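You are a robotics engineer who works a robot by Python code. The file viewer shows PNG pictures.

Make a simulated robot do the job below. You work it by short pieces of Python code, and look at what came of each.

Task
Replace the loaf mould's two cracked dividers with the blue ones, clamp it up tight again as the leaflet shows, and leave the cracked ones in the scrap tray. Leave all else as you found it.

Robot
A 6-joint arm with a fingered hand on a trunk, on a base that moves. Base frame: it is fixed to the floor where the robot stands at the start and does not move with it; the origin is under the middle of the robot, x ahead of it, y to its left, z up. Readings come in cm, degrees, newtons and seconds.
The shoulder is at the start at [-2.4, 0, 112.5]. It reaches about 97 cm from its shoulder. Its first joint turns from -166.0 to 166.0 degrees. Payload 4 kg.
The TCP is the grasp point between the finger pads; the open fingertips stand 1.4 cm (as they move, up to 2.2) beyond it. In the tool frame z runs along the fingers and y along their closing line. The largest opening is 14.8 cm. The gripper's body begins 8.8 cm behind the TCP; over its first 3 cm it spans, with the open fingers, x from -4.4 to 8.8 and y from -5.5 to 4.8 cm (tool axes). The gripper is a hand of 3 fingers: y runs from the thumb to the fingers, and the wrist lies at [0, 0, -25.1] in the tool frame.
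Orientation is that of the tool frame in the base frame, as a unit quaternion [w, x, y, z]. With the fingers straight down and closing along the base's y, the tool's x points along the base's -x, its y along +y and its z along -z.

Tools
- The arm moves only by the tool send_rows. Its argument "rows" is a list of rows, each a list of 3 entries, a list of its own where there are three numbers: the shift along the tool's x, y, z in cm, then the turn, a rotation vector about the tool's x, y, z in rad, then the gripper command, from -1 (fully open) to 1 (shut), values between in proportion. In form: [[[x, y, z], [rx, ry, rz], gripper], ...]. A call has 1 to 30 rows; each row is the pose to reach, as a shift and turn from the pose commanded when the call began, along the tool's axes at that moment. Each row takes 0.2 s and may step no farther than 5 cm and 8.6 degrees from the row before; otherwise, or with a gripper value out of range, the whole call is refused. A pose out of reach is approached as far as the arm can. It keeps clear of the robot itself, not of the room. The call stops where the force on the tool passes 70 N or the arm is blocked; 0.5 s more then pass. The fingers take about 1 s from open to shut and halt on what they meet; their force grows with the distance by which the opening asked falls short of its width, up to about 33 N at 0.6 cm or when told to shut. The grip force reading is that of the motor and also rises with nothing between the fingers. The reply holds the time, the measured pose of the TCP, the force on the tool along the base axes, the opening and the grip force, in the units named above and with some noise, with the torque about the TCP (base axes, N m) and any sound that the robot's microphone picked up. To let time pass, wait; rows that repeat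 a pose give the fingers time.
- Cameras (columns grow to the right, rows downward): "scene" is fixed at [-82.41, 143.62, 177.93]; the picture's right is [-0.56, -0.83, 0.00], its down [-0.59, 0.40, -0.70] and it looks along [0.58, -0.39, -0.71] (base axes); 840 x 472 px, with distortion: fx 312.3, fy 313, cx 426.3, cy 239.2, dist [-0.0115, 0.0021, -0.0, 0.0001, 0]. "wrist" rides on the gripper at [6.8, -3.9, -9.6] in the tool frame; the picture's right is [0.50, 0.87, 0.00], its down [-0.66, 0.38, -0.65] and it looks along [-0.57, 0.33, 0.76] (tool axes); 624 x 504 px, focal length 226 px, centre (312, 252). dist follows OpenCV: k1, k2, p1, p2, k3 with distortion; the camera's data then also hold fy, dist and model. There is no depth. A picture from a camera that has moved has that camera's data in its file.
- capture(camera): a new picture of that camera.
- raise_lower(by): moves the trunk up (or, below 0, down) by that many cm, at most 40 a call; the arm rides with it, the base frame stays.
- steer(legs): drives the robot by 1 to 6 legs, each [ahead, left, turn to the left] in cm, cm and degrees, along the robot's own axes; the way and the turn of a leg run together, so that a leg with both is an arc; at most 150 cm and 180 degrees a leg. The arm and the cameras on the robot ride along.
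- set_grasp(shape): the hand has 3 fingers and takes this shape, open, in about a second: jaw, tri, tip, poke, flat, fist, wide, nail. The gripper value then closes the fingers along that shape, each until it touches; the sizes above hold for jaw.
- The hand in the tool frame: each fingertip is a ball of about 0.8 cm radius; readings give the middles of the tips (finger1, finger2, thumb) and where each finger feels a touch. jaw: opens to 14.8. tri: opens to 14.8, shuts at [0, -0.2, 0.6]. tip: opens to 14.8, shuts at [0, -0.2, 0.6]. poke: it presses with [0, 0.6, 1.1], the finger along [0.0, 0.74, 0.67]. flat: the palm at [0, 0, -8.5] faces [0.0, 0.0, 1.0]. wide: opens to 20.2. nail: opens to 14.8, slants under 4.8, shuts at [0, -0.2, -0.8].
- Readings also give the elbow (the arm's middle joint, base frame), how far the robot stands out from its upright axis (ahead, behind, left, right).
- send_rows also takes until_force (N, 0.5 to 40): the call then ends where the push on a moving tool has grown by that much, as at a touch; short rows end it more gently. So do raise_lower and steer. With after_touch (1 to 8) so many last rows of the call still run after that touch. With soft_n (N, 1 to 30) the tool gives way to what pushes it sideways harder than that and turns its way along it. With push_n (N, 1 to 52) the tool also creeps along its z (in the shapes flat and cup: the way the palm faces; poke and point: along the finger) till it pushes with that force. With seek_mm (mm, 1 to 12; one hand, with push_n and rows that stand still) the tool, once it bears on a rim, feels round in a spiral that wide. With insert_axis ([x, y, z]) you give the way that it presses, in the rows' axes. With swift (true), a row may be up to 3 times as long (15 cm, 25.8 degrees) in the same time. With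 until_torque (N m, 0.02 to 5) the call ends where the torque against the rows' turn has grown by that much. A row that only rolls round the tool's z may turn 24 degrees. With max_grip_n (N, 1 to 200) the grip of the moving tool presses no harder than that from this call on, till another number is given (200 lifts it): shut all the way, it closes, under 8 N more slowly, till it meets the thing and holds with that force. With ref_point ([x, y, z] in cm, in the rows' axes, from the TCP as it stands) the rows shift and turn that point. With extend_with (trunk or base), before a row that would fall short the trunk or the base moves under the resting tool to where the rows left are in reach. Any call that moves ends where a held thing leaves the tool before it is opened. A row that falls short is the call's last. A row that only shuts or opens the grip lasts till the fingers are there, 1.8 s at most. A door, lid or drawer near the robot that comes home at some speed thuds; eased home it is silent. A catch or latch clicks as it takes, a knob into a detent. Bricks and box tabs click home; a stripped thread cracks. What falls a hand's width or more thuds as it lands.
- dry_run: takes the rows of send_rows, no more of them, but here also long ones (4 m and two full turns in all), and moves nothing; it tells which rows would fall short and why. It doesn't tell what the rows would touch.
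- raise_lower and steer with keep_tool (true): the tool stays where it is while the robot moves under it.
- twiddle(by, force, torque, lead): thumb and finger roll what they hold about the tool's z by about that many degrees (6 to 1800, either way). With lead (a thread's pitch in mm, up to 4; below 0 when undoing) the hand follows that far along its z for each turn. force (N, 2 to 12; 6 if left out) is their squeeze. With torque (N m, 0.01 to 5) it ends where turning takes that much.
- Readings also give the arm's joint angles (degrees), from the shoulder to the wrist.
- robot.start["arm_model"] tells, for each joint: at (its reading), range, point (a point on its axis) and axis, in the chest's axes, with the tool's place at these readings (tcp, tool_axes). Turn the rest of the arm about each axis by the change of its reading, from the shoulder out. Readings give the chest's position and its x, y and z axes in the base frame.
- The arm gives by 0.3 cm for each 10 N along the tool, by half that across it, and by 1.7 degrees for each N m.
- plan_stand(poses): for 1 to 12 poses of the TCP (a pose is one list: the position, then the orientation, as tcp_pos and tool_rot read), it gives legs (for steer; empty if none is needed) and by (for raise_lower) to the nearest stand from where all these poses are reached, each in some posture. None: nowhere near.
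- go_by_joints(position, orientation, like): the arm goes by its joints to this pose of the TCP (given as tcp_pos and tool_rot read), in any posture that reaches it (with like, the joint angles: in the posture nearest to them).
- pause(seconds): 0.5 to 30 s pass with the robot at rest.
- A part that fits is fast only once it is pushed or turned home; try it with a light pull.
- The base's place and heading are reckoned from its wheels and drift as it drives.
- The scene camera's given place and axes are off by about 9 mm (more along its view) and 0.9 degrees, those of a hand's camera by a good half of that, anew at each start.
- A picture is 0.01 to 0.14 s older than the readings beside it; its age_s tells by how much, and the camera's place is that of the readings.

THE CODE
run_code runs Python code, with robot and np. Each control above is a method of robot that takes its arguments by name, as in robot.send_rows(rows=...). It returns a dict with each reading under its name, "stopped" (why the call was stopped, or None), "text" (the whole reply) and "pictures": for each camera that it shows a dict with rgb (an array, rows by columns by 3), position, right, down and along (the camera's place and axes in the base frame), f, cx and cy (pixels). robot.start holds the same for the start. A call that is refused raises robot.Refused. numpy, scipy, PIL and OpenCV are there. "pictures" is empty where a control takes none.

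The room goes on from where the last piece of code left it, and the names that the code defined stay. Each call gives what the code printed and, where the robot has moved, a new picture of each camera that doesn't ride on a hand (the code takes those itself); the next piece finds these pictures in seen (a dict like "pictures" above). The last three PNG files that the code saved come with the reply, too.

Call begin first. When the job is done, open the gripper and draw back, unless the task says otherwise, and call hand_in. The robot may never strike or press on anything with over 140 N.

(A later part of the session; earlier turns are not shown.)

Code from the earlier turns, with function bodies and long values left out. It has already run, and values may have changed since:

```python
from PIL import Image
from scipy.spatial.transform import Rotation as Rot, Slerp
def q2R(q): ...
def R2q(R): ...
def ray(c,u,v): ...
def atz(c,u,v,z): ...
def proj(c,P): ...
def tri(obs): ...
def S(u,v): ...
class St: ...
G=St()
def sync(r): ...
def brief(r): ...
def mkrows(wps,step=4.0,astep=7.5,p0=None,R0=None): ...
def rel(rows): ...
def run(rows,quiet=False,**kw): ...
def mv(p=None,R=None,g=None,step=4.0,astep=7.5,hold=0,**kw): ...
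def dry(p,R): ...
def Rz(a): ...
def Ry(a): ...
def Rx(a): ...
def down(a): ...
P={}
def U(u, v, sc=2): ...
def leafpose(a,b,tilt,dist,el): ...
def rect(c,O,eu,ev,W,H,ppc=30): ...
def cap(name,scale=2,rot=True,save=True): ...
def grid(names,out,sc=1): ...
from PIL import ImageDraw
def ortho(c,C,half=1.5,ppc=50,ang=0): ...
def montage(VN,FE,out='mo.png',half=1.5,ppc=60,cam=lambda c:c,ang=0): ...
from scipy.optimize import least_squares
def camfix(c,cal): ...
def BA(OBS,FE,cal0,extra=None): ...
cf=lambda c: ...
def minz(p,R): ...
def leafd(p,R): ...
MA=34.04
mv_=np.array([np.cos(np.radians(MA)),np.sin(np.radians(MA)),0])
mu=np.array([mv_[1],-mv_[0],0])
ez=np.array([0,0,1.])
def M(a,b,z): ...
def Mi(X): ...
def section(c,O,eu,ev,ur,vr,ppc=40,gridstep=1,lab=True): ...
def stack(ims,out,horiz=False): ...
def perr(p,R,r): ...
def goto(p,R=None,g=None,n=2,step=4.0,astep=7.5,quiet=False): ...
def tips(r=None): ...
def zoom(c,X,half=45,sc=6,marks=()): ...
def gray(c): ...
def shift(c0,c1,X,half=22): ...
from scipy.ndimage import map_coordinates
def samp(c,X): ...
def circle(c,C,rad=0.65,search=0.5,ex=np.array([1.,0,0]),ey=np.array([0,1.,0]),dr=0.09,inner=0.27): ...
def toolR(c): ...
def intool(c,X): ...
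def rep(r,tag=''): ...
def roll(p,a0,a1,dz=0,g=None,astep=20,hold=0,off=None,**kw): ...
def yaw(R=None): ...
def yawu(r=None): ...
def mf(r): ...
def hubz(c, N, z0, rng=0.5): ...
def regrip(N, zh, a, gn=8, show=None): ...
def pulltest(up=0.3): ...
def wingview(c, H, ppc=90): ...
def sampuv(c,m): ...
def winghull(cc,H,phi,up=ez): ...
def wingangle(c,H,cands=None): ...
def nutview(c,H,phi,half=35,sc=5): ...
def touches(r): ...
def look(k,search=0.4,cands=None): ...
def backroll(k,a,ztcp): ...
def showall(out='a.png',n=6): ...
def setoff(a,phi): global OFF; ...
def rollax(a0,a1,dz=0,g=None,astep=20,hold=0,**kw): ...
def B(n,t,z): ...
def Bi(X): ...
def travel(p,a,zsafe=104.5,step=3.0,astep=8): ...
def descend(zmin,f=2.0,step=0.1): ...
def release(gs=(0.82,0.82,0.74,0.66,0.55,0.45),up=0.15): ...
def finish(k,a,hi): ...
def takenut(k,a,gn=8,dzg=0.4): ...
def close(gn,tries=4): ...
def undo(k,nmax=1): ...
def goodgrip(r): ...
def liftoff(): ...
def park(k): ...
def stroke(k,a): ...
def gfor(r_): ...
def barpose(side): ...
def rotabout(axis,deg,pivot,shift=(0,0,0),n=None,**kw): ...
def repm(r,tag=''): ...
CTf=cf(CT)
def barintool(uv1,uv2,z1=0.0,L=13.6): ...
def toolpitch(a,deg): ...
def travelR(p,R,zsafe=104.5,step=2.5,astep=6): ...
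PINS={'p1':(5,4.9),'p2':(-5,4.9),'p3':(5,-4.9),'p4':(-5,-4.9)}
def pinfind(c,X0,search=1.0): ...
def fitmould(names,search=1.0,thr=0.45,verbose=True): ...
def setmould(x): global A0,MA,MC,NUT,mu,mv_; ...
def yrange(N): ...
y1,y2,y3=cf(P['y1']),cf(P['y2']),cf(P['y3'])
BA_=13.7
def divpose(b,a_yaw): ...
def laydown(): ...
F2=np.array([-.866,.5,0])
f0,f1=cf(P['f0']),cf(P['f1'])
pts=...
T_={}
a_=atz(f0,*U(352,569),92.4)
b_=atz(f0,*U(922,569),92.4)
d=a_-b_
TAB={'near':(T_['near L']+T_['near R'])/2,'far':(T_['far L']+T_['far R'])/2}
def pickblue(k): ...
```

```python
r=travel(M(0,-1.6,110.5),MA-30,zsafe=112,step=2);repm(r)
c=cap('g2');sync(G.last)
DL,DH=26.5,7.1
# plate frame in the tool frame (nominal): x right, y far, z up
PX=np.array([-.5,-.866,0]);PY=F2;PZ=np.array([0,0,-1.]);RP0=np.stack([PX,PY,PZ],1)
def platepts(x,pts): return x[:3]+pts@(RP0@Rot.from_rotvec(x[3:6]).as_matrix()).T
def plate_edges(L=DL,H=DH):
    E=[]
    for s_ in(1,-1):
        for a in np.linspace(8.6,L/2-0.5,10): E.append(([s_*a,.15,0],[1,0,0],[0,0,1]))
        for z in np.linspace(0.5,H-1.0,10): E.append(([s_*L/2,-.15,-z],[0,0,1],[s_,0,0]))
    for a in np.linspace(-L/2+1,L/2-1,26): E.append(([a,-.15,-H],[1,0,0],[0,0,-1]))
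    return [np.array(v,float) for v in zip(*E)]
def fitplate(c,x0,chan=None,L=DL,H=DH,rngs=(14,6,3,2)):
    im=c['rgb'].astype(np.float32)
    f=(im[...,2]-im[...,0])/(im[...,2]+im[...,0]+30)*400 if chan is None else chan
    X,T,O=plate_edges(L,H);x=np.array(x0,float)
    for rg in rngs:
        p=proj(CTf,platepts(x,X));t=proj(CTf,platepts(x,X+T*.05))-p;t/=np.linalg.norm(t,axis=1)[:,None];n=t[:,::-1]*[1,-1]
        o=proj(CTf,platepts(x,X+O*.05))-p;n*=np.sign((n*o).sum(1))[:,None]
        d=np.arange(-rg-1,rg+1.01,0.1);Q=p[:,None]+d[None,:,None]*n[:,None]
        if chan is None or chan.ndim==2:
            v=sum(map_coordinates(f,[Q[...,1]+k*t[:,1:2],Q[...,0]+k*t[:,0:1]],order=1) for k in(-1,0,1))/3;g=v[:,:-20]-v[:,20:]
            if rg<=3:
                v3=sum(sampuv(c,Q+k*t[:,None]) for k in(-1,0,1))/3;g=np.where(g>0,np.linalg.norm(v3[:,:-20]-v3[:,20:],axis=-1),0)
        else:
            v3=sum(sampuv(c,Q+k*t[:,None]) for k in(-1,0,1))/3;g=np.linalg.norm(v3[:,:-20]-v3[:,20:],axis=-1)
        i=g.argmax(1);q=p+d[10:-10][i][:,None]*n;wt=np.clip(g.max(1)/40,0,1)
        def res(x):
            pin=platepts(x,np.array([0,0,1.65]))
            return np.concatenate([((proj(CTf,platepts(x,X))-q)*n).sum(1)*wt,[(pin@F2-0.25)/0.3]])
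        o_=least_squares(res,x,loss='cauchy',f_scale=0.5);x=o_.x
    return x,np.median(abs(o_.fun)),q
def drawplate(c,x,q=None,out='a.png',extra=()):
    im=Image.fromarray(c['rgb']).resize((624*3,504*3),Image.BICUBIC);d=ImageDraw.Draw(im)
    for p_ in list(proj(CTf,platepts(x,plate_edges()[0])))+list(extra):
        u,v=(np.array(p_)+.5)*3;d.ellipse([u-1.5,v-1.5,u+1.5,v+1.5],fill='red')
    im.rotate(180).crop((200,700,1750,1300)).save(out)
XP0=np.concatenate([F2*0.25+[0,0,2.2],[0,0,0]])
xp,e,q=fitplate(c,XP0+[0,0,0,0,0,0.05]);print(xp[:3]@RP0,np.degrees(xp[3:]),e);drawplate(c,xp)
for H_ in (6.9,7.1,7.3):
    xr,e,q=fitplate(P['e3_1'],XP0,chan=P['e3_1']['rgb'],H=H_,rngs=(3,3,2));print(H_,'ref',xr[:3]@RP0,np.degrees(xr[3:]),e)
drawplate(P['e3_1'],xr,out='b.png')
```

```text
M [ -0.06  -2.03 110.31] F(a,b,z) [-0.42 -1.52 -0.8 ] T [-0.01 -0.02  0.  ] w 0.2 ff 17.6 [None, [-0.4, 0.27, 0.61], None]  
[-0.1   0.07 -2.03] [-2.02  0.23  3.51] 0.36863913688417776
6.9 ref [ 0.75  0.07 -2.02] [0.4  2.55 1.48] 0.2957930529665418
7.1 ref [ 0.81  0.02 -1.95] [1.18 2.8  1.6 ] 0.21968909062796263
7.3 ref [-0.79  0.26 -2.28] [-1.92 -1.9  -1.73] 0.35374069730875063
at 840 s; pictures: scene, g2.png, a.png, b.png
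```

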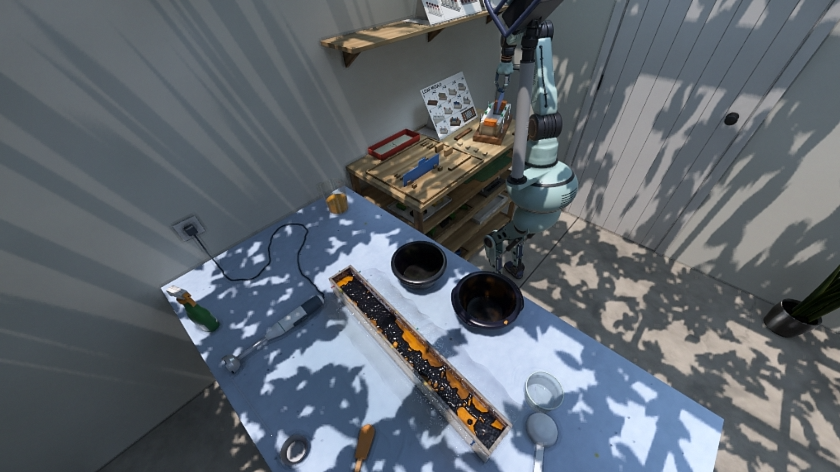

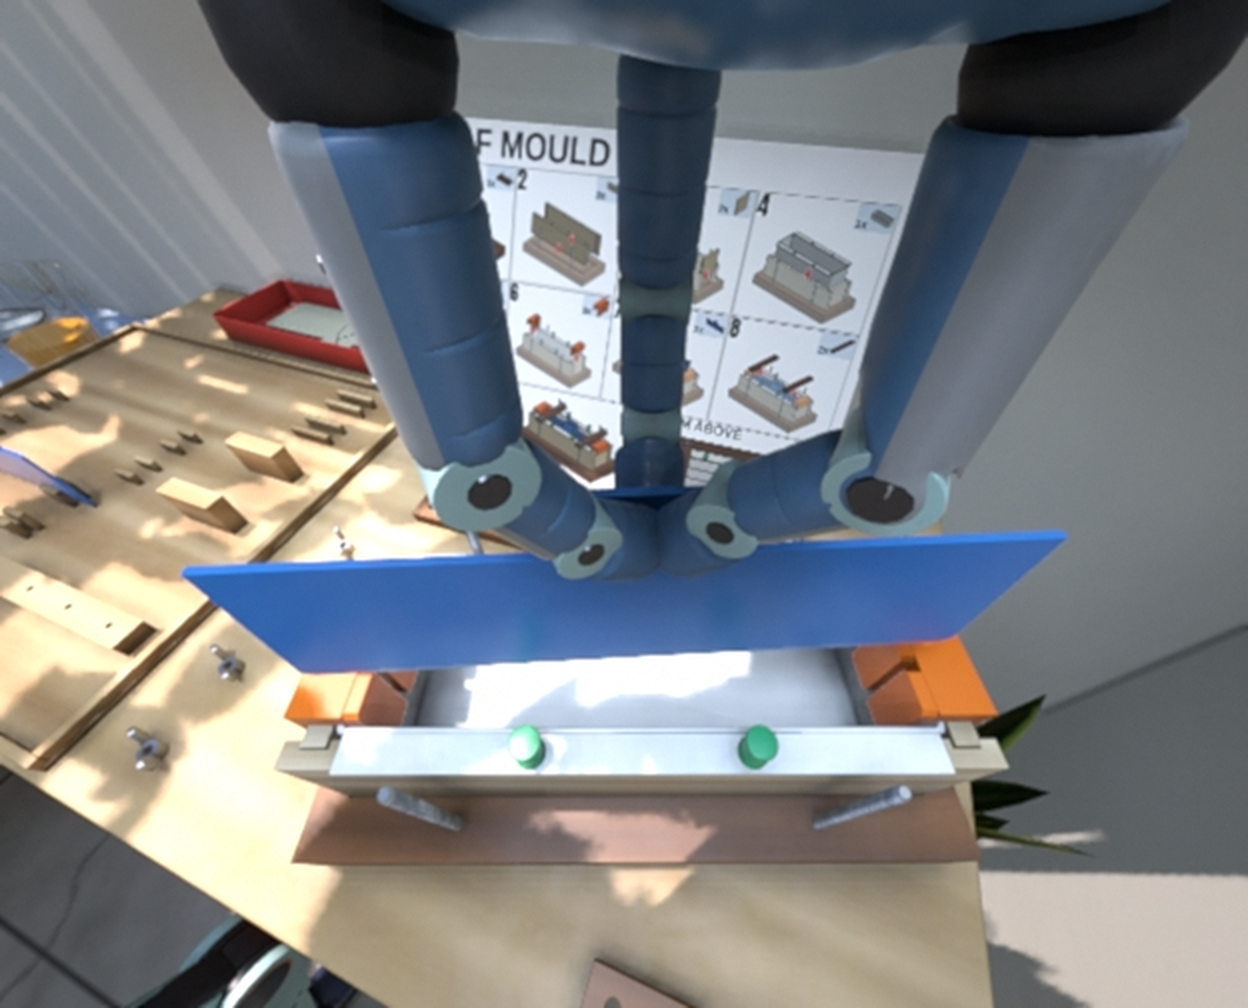

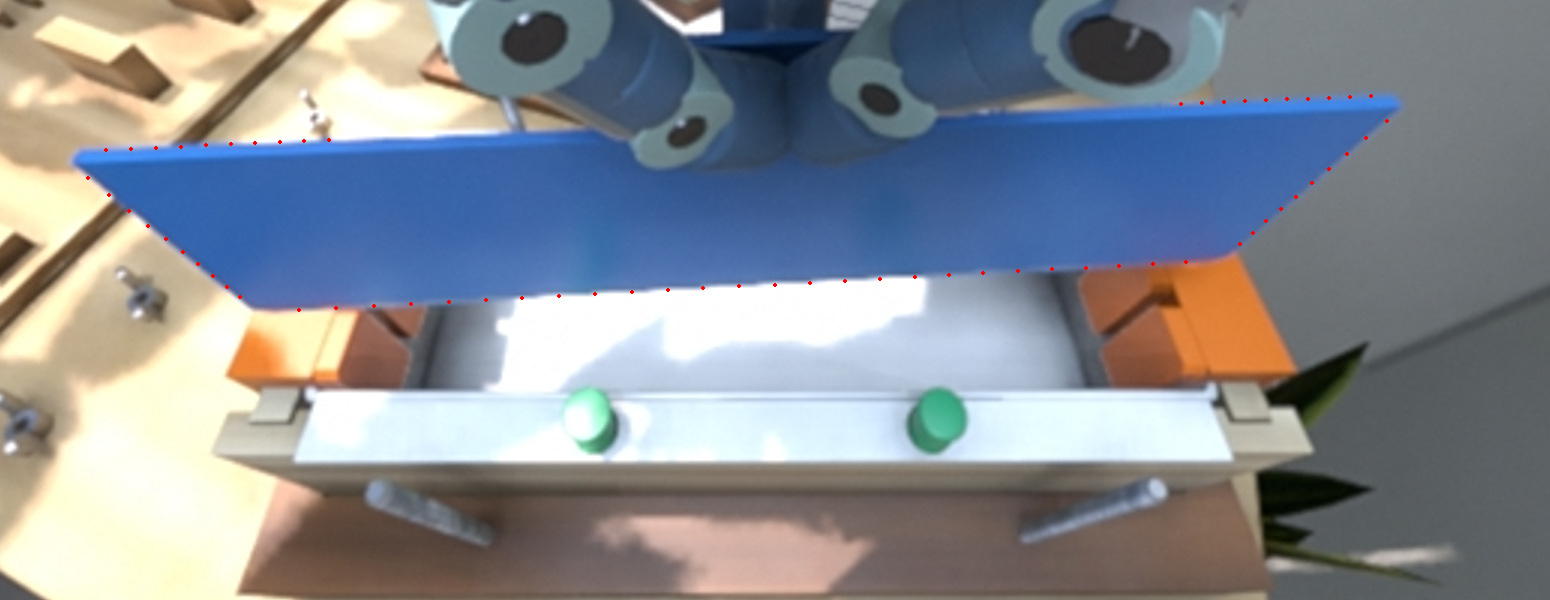

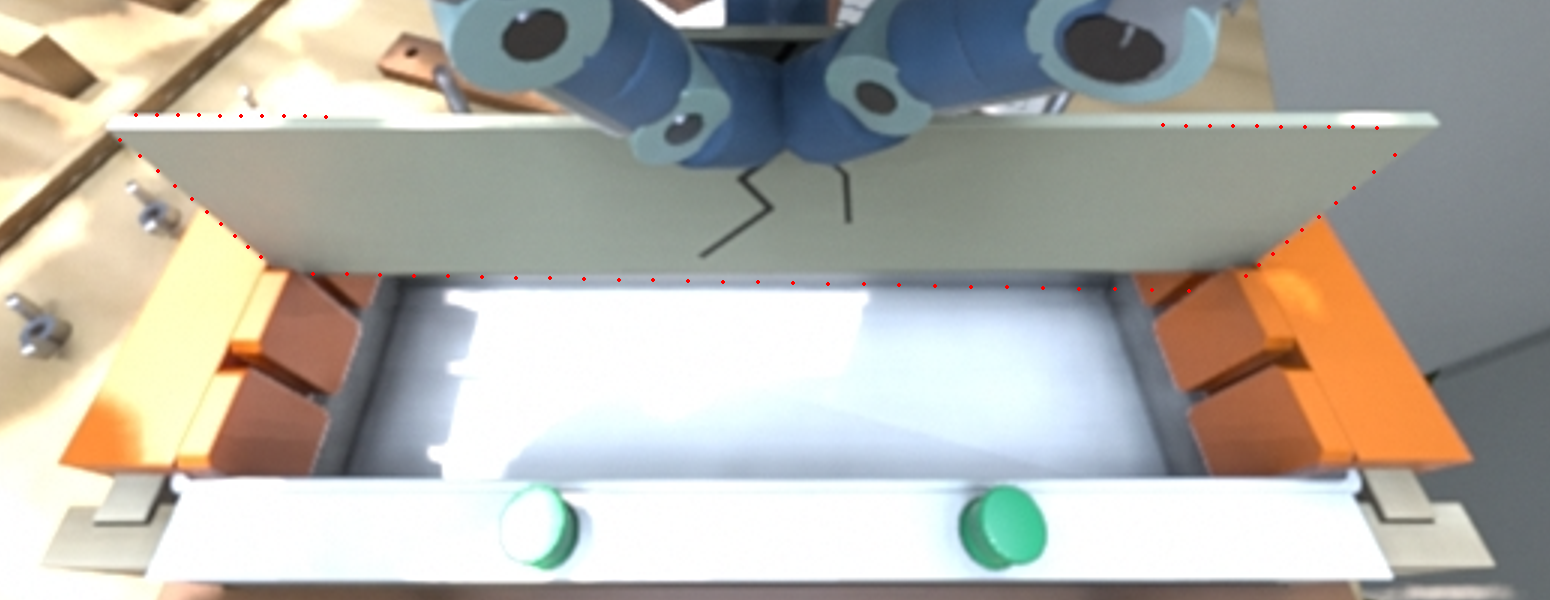

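```python
def plateR(x): return RP0@Rot.from_rotvec(x[3:6]).as_matrix()
def handfor(x,a,b,zb):
    Rw=np.stack([mu,mv_,ez],1);R=Rw@plateR(x).T
    return M(a,b,zb)-R@platepts(x,np.array([0,0,-DH])),R
def platestate(name,x,show=True):
    c=cap(name,save=False);sync(G.last)
    x,e,q=fitplate(c,x,rngs=(6,3,2))
    R=toolR(c);W=lambda p_: c['tp']+platepts(x,np.array(p_,float))@R.T
    off=[]
    for k_ in('p3','p4'):
        X,sc=pinfind(c,M(*PINS[k_],98.5),0.5);off.append(Mi(X)[:2]-PINS[k_])
    off=np.array(off)
    bl,br,top=Mi(W([-DL/2,0,-DH])),Mi(W([DL/2,0,-DH])),Mi(W([0,0,0]))
    print('in hand',x[:3]@RP0,np.degrees(x[3:]),'res %.2f'%e,'| BL',bl,'BR',br,'top',top,'| pin off',off.ravel())
    if show:
        ims=[section(cf(c),M(0,0,97.8),mu,mv_,ur,(-3.5,2),110,0.5) for ur in((-15.5,-10.5),(10.5,15.5))]
        stack(ims,'a.png',True)
    return x,bl,br,off,c
p_,R_=handfor(xp,0,-1.3,98.9)
r=mv(p_+[0,0,1],R_,astep=2,step=1,hold=1,quiet=True);sync(r)
r=mv(p_,R_,step=0.5,hold=1,quiet=True,until_force=2.5);repm(r)
xp,bl,br,off,c=platestate('g3',xp);drawplate(c,xp,out='b.png')
```

```text
M [  0.09  -1.43 107.94] F(a,b,z) [-0.11  0.19 -0.9 ] T [ 0.02 -0.    0.01] w 0.2 ff 17.9 [None, [-0.42, 0.17, 0.56], None]  
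in hand [-0.22  0.06 -2.04] [-2.04 -0.13  3.29] res 0.31 | BL [-13.26  -1.24  98.66] BR [13.23 -1.4  98.99] top [ -0.1   -1.28 105.92] | pin off [ 0.1   0.08 -0.06  0.11]
at 843 s; pictures: scene, a.png, b.png
```

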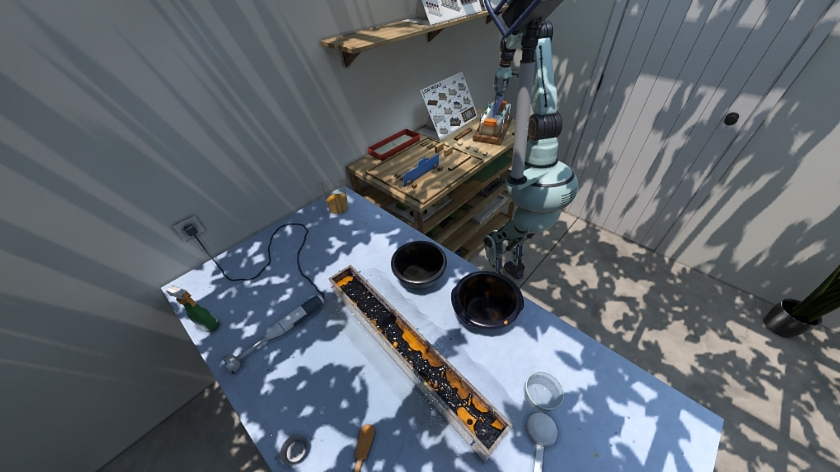

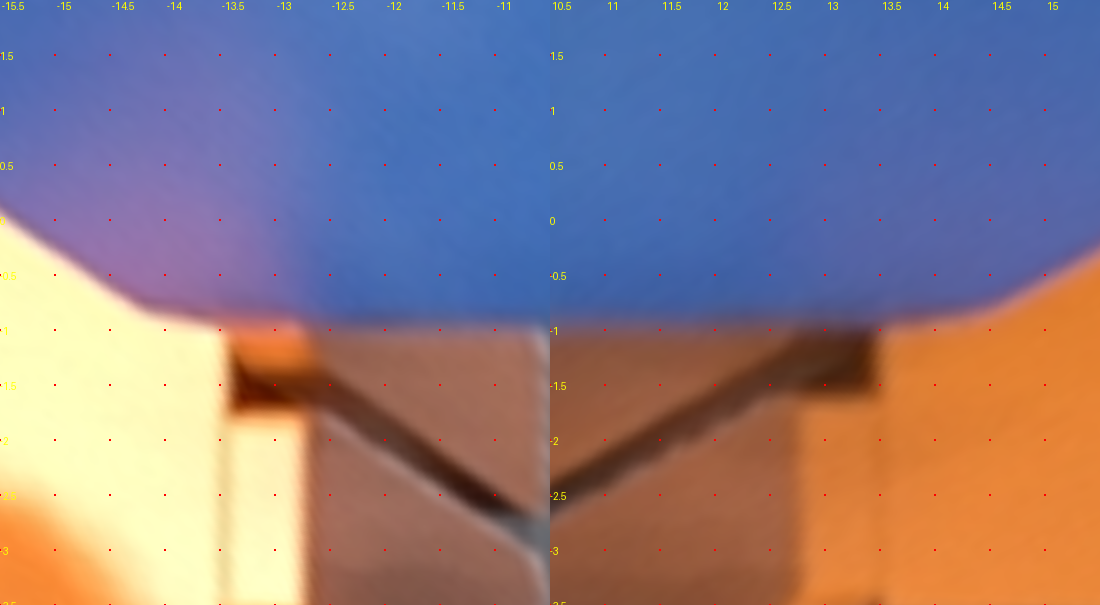

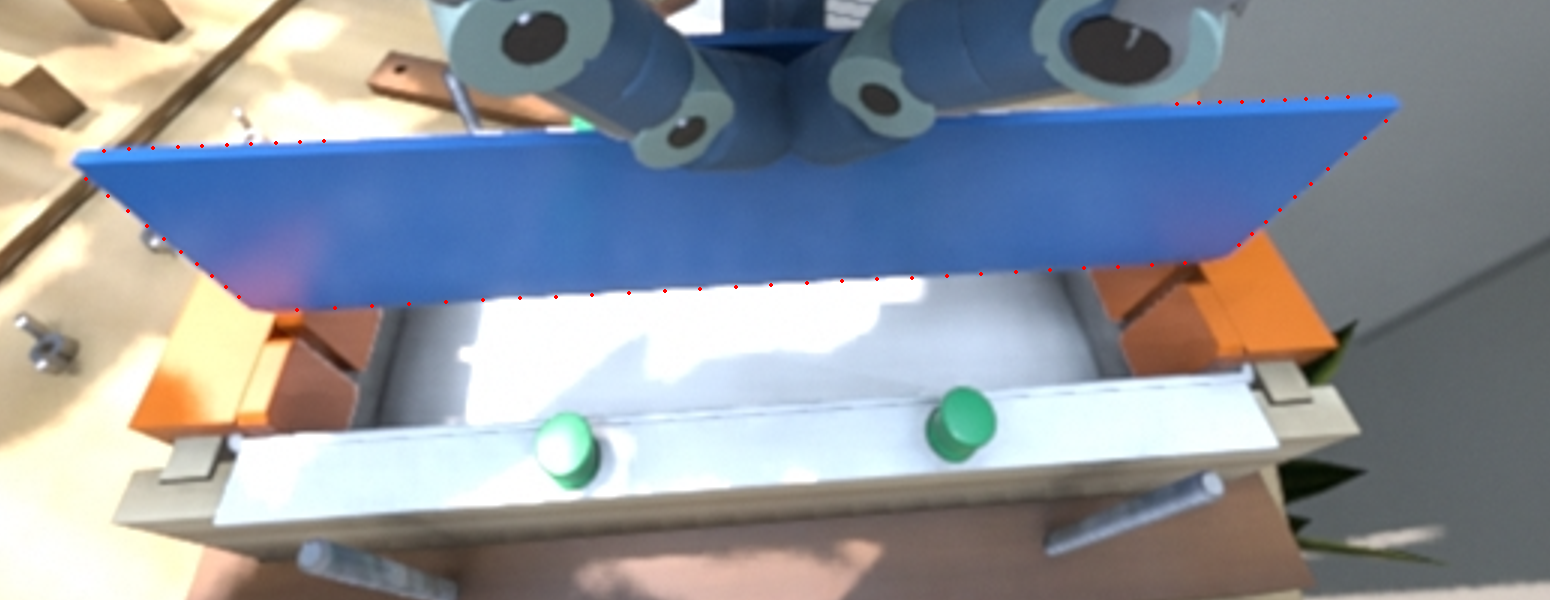

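```python
Q=Rz(0.25)
r=mv(G.p-0.1*mv_+0.03*mu+[0,0,-0.6],Q@G.R,step=0.2,hold=1,quiet=True,until_force=2);repm(r)
xp,bl,br,off,c=platestate('g4',xp)
```

```text
M [  0.07  -1.49 107.33] F(a,b,z) [-0.31 -0.64 -0.3 ] T [ 0.02 -0.01  0.  ] w 0.2 ff 17.4 [None, [-0.43, 0.27, 0.59], None]  
in hand [-0.16  0.07 -2.04] [-2.06  0.05  3.45] res 0.33 | BL [-13.26  -1.45  98.1 ] BR [13.24 -1.31 98.32] top [ -0.07  -1.36 105.31] | pin off [0.33 0.13 0.09 0.15]
at 844 s; pictures: scene, a.png
```

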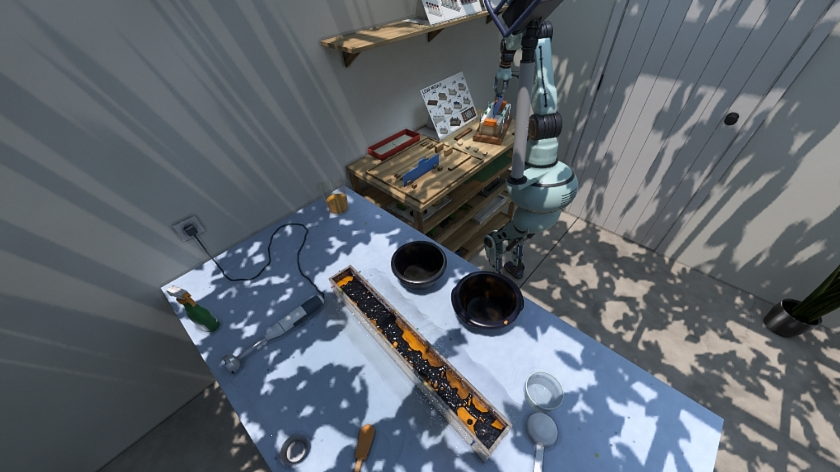

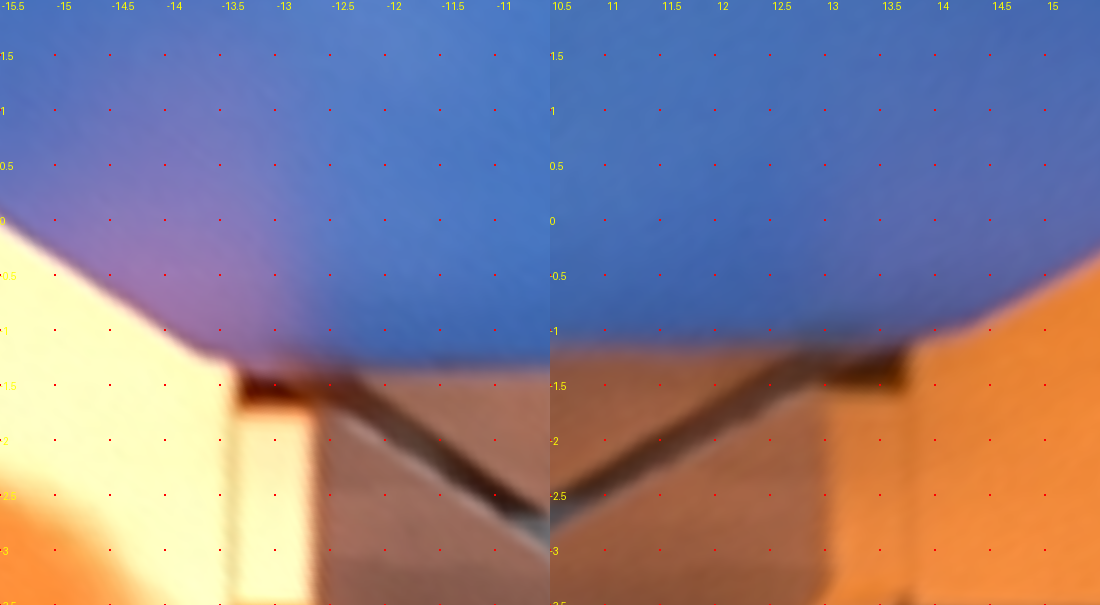

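```python
p0=G.p+0.16*mu
r=run(mkrows([(p0,G.R,1.0),(p0+[0,0,-1.8],G.R,1.0)],0.12)+[(p0+[0,0,-1.8],G.R,1.0)]*2,quiet=True,until_force=2);repm(r)
xp,bl,br,off,c=platestate('g5',xp);cap('g5');
```

```text
M [  0.08  -1.59 105.54] F(a,b,z) [-0.35  0.07 -0.89] T [ 0.03 -0.01  0.  ] w 0.2 ff 18.2 [None, [-0.41, 0.16, 0.63], None]  
in hand [-0.13  0.07 -2.04] [-1.86  0.42  3.31] res 0.27 | BL [-13.25  -1.47  96.37] BR [13.25 -1.42 96.44] top [ -0.02  -1.44 103.51] | pin off [-0.03 -0.06 -0.16 -0.09]
at 849 s; pictures: scene, a.png, g5.png
```

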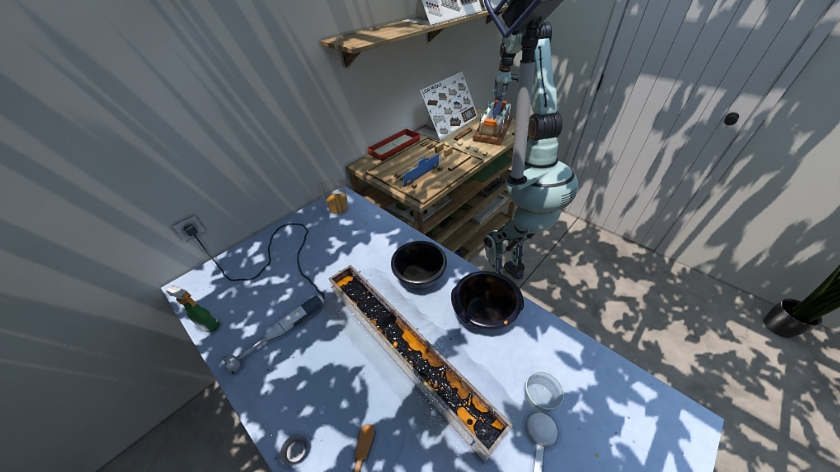

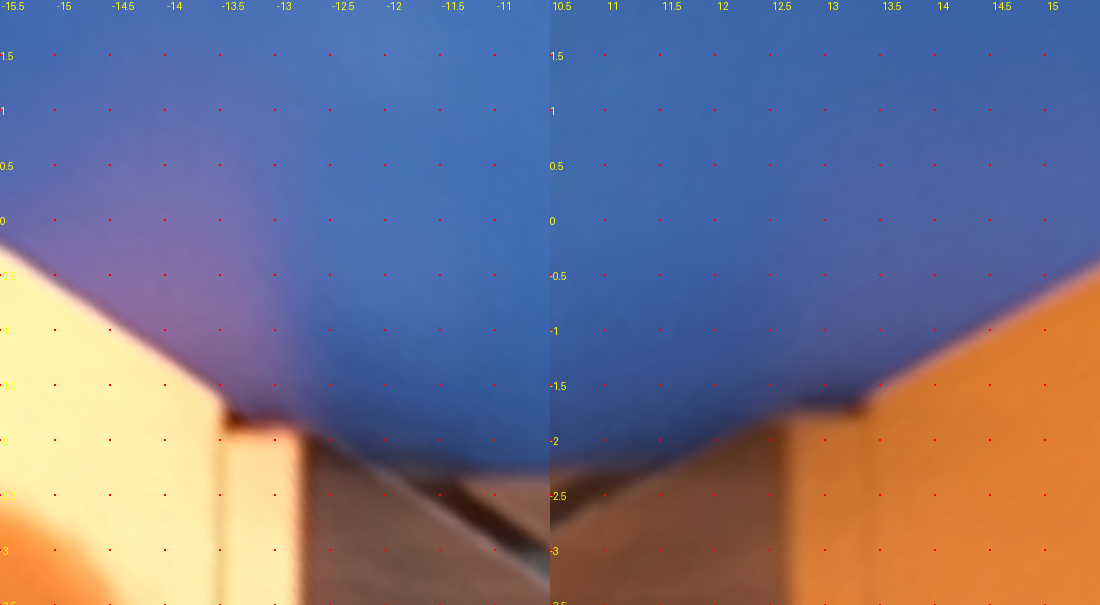

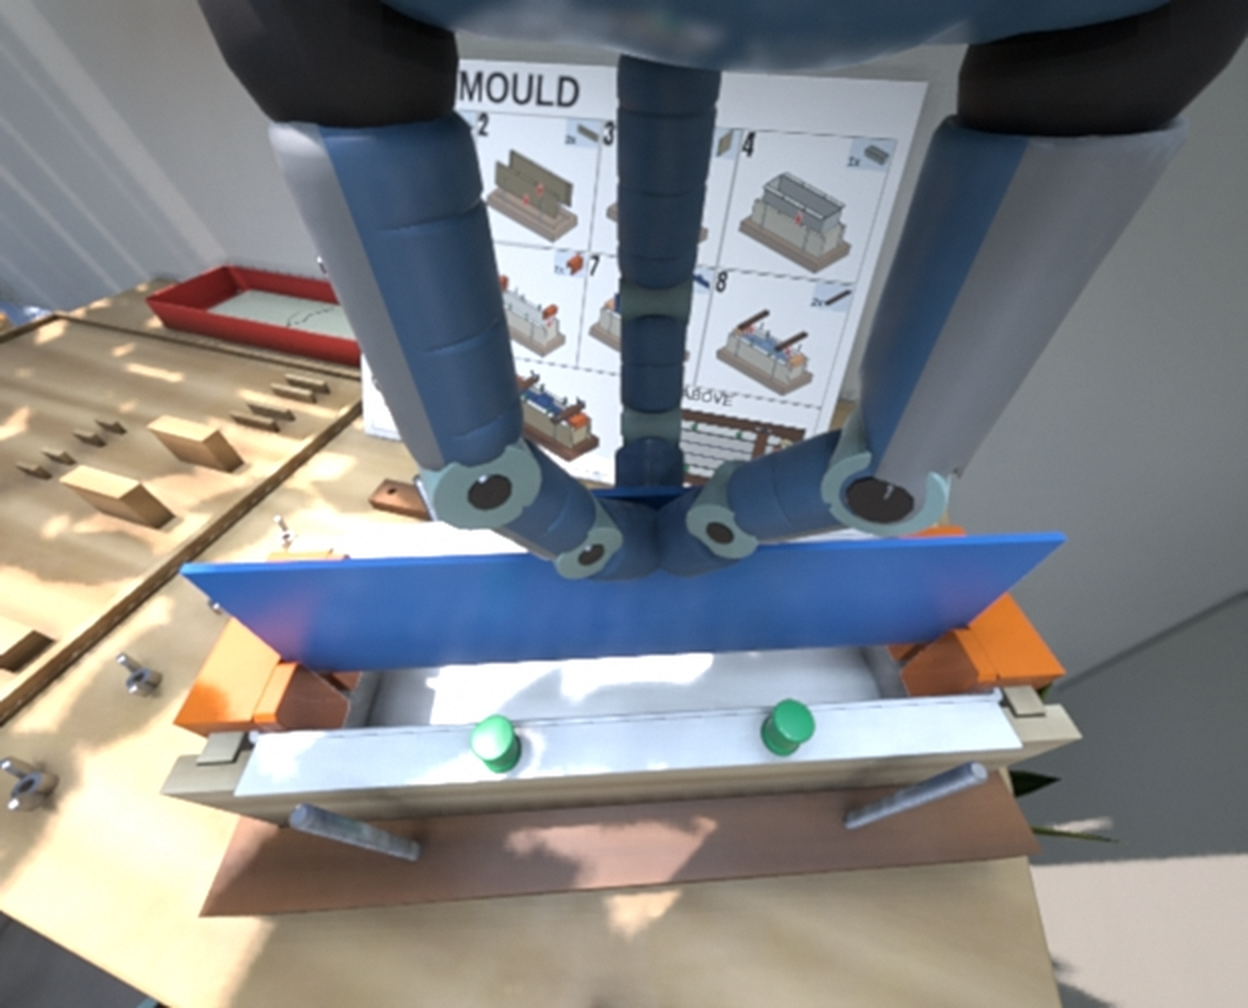

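```python
def seatdiv():
    r=mv([G.p[0],G.p[1],99.6],step=0.25,soft_n=1,until_force=3,quiet=True);repm(r)
    if r['stopped']: return r
    r=mv([G.p[0],G.p[1],98.0],step=0.1,soft_n=1,until_force=3,quiet=True);repm(r)
    return r
r=seatdiv()
xp,bl,br,off,c=platestate('g6',xp,show=False);cap('g6');repm(G.last)
```

```text
M [ 0.09 -1.54 99.54] F(a,b,z) [ 0.61 -0.17 -0.6 ] T [-0.05  0.01 -0.06] w 0.2 ff 17.7 [None, [-0.47, 0.24, 0.51], None]  
t 857.6 pos [51.26, 1.94, 98.55] F [0.3, -0.1, 1.0] T [-0.01, 0.02, 0.02] w 0.21 ff 18.0 stop stopped in row 14: the force on the tool changed by as much as was asked; the commanded pose now lies on the row's line, as far along as the tool got
   | touch: [-, [-0.44, 0.14, 0.62], -]
 M [-0.05 -1.63 98.55] F(a,b,z) [0.25 0.19 1.  ] T [-0.02  0.    0.02] w 0.21 ff 18.0 [None, [-0.44, 0.14, 0.62], None] stopped in row 14: the force on the tool changed by as much  
in hand [ 0.39  0.38 -2.36] [-3.08  1.7   4.49] res 0.26 | BL [-12.99  -1.66  89.38] BR [13.5  -1.06 88.84] top [ 0.39 -1.2  96.21] | pin off [ 0.12 -0.06 -0.17  0.07]
 M [-0.05 -1.63 98.55] F(a,b,z) [-0.13  0.24 -0.13] T [-0.02 -0.01  0.  ] w 0.21 ff 17.7 [None, [-0.47, 0.17, 0.66], None]
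at 859 s; pictures: scene, g6.png
```

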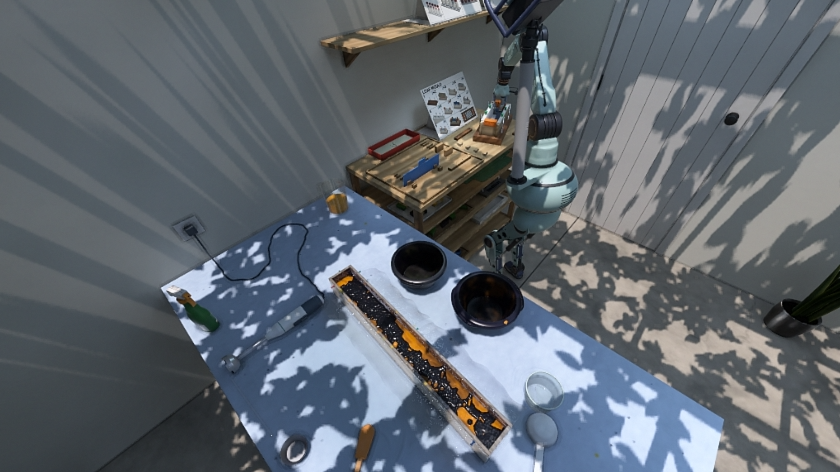

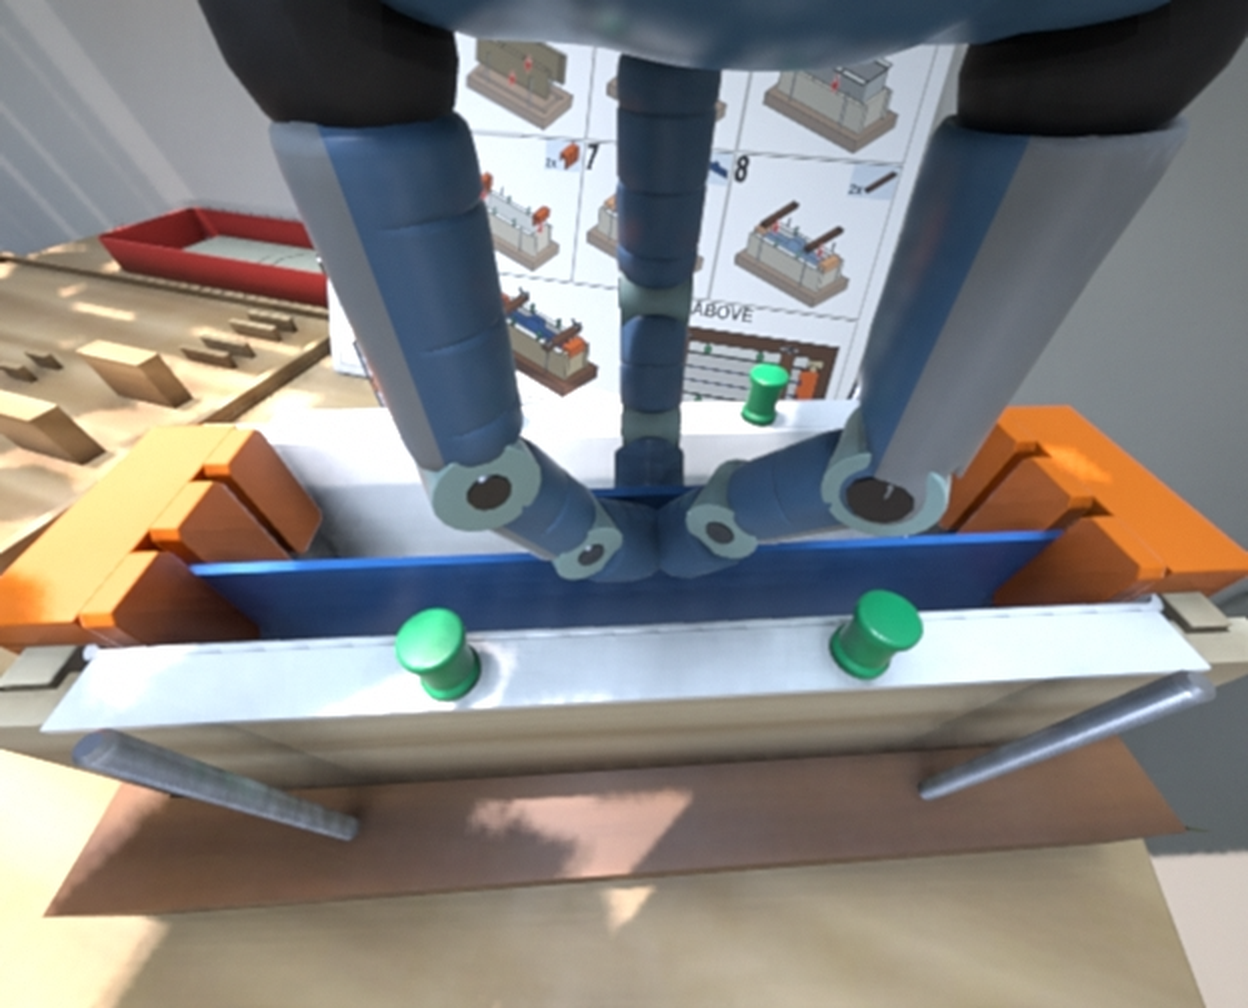

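```python
r=mv(g=gfor(1.75),hold=2,quiet=True);repm(r)
r=mv(G.p+[0,0,4],step=0.6,quiet=True)
r=travel(B(50,30,106),-10,zsafe=106)
r=pickblue('far')
if not r['stopped']:
    r=travel(M(0,1.0,111),MA-30,zsafe=112,step=2);repm(r)
    c=cap('g2');sync(G.last)
    xp,e,q=fitplate(c,XP0+[0,0,0,0,0,0.04]);print(xp[:3]@RP0,np.degrees(xp[3:]),e);drawplate(c,xp)
```

```text
M [-0.03 -1.63 98.54] F(a,b,z) [ 0.19 -0.06  0.27] T [-0.    0.01 -0.02] w 1.92 ff 0.0 None  
err [ 0.17  0.06 96.92]
 pos [35.17, 68.55, 95.15] yaw -16.1 F [0.1, -0.5, 0.1] T [0.02, 0.02, 0.04] w 2.26 ff 0.0 touch None  
 pos [35.19, 68.56, 95.12] yaw -16.1 F [0.48, -0.09, 0.16] T [-0.03, -0.07, -0.03] w 0.0 ff 18.0 touch [None, [-0.33, 0.25, 0.68], [-0.07, -0.23, 0.64]]  
[[0.59, 0.34, 0.53], [-0.91, 0.64, 0.58], [0.04, -0.52, 0.63]]
 pos [35.18, 68.6, 98.16] yaw -16.1 F [-0.15, -0.09, -1.15] T [-0.03, -0.01, 0.02] w 0.0 ff 18.1 touch [None, [-0.39, 0.33, 0.58], None]  
 pos [35.09, 68.4, 109.95] yaw -16.1 F [-1.4, 0.2, -0.9] T [-0.01, -0.01, -0.02] w 0.0 ff 17.6 touch [None, [-0.43, 0.29, 0.57], None]  
 M [ -0.09   1.49 111.19] F(a,b,z) [ 0.16 -1.19  0.1 ] T [-0.03 -0.01  0.01] w 0.0 ff 17.6 [None, [-0.43, 0.36, 0.56], None]  
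[-0.41  0.21 -2.1 ] [-1.52 -0.4   2.11] 0.21053471061222168
at 890 s; pictures: scene, g1.png, g2.png, a.png
```

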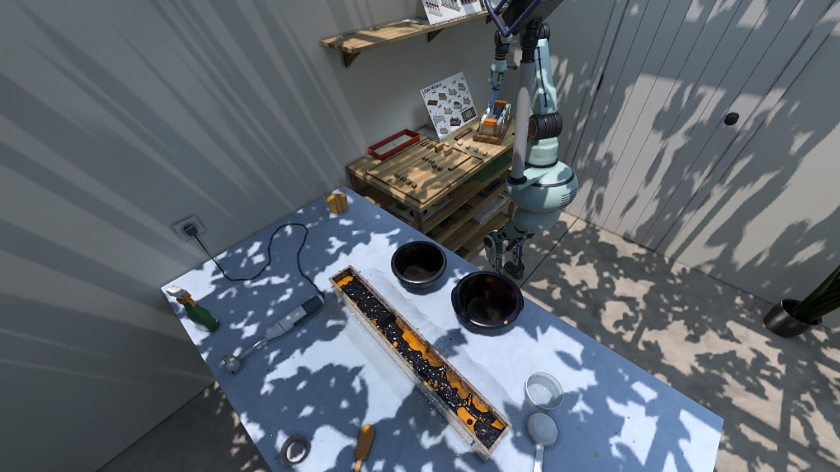

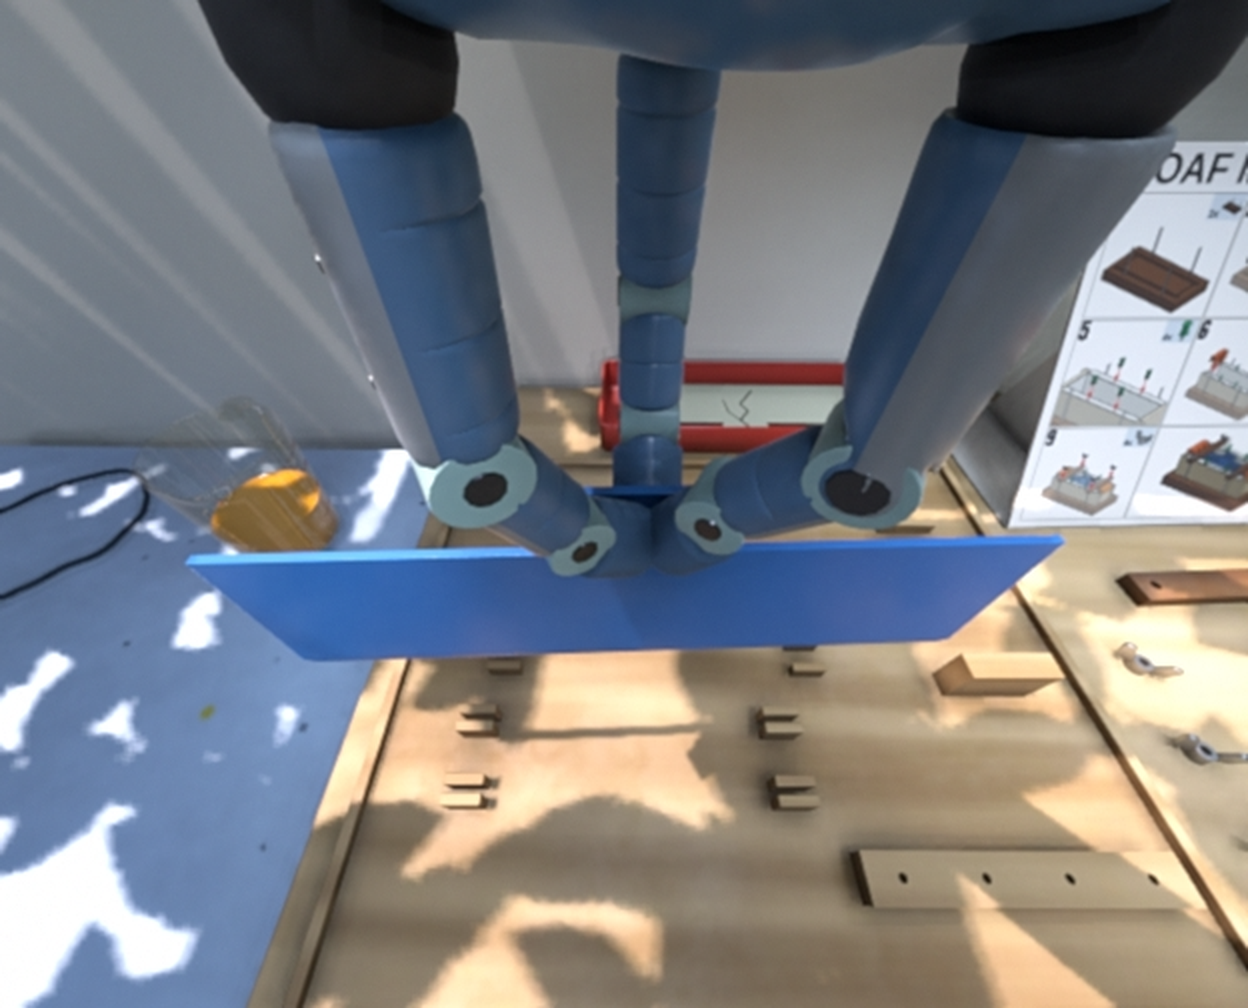

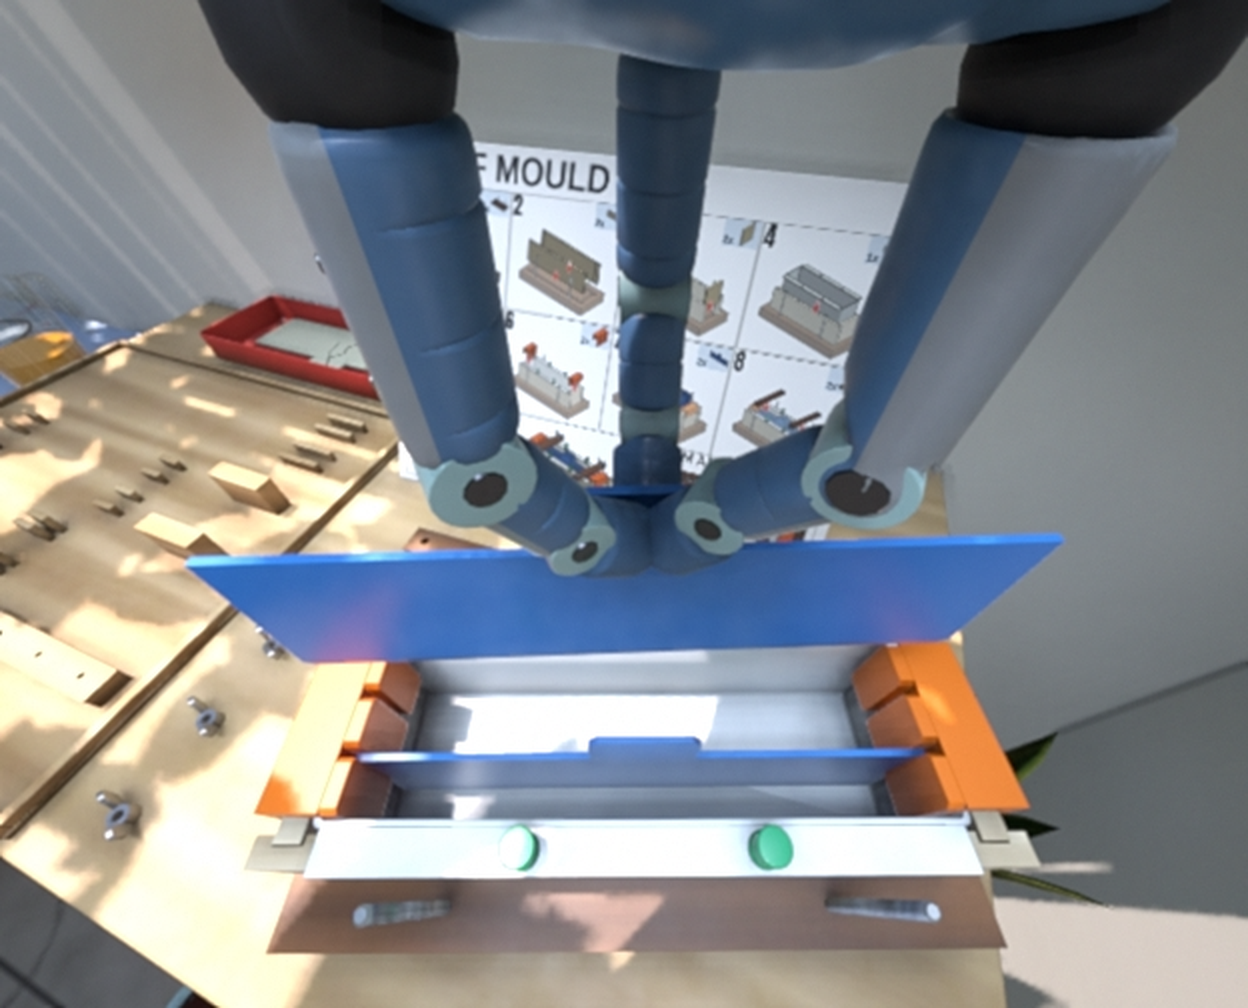

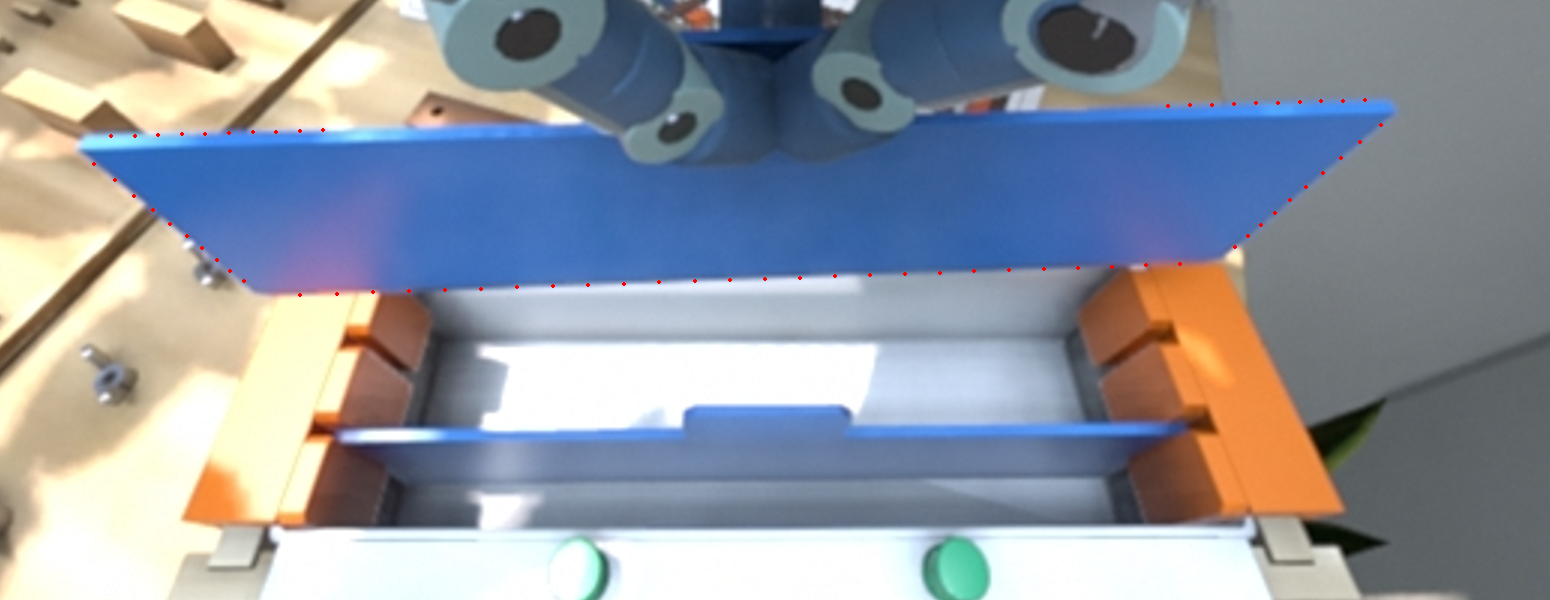

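```python
def platestate(name,x,br_=(-1,4.5),show=True):
    c=cap(name,save=False);sync(G.last)
    x,e,q=fitplate(c,x,rngs=(4,3,2))
    R=toolR(c);W=lambda p_: c['tp']+platepts(x,np.array(p_,float))@R.T
    bl,br,top=Mi(W([-DL/2,0,-DH])),Mi(W([DL/2,0,-DH])),Mi(W([0,0,0]))
    print('in hand',x[:3]@RP0,np.degrees(x[3:]),'res %.2f'%e,'| BL',bl,'BR',br,'top',top)
    if show: stack([section(cf(c),M(0,0,97.8),mu,mv_,ur,br_,110,0.5) for ur in((-15.5,-10.5),(10.5,15.5))],'a.png',True)
    return x,bl,br,c
p_,R_=handfor(xp,0,1.22,98.5);R_=Rz(0.2)@R_
r=mv(p_+[0,0,1.4],R_,astep=2,step=1,hold=1,quiet=True);sync(r)
r=mv(p_,R_,step=0.3,hold=1,quiet=True,until_force=2.5);repm(r)
xp,bl,br,c=platestate('g3',xp,(-2,3))
```

```text
M [  0.13   0.79 107.7 ] F(a,b,z) [-0.17 -0.25 -0.3 ] T [0.01 0.02 0.03] w 0.0 ff 18.0 [None, [-0.32, 0.36, 0.61], None]  
in hand [-0.41  0.19 -2.08] [-1.35 -0.5   2.2 ] res 0.31 | BL [-13.51   1.04  98.51] BR [12.98  1.19 98.51] top [ -0.27   1.06 105.61]
at 893 s; pictures: scene, a.png
```

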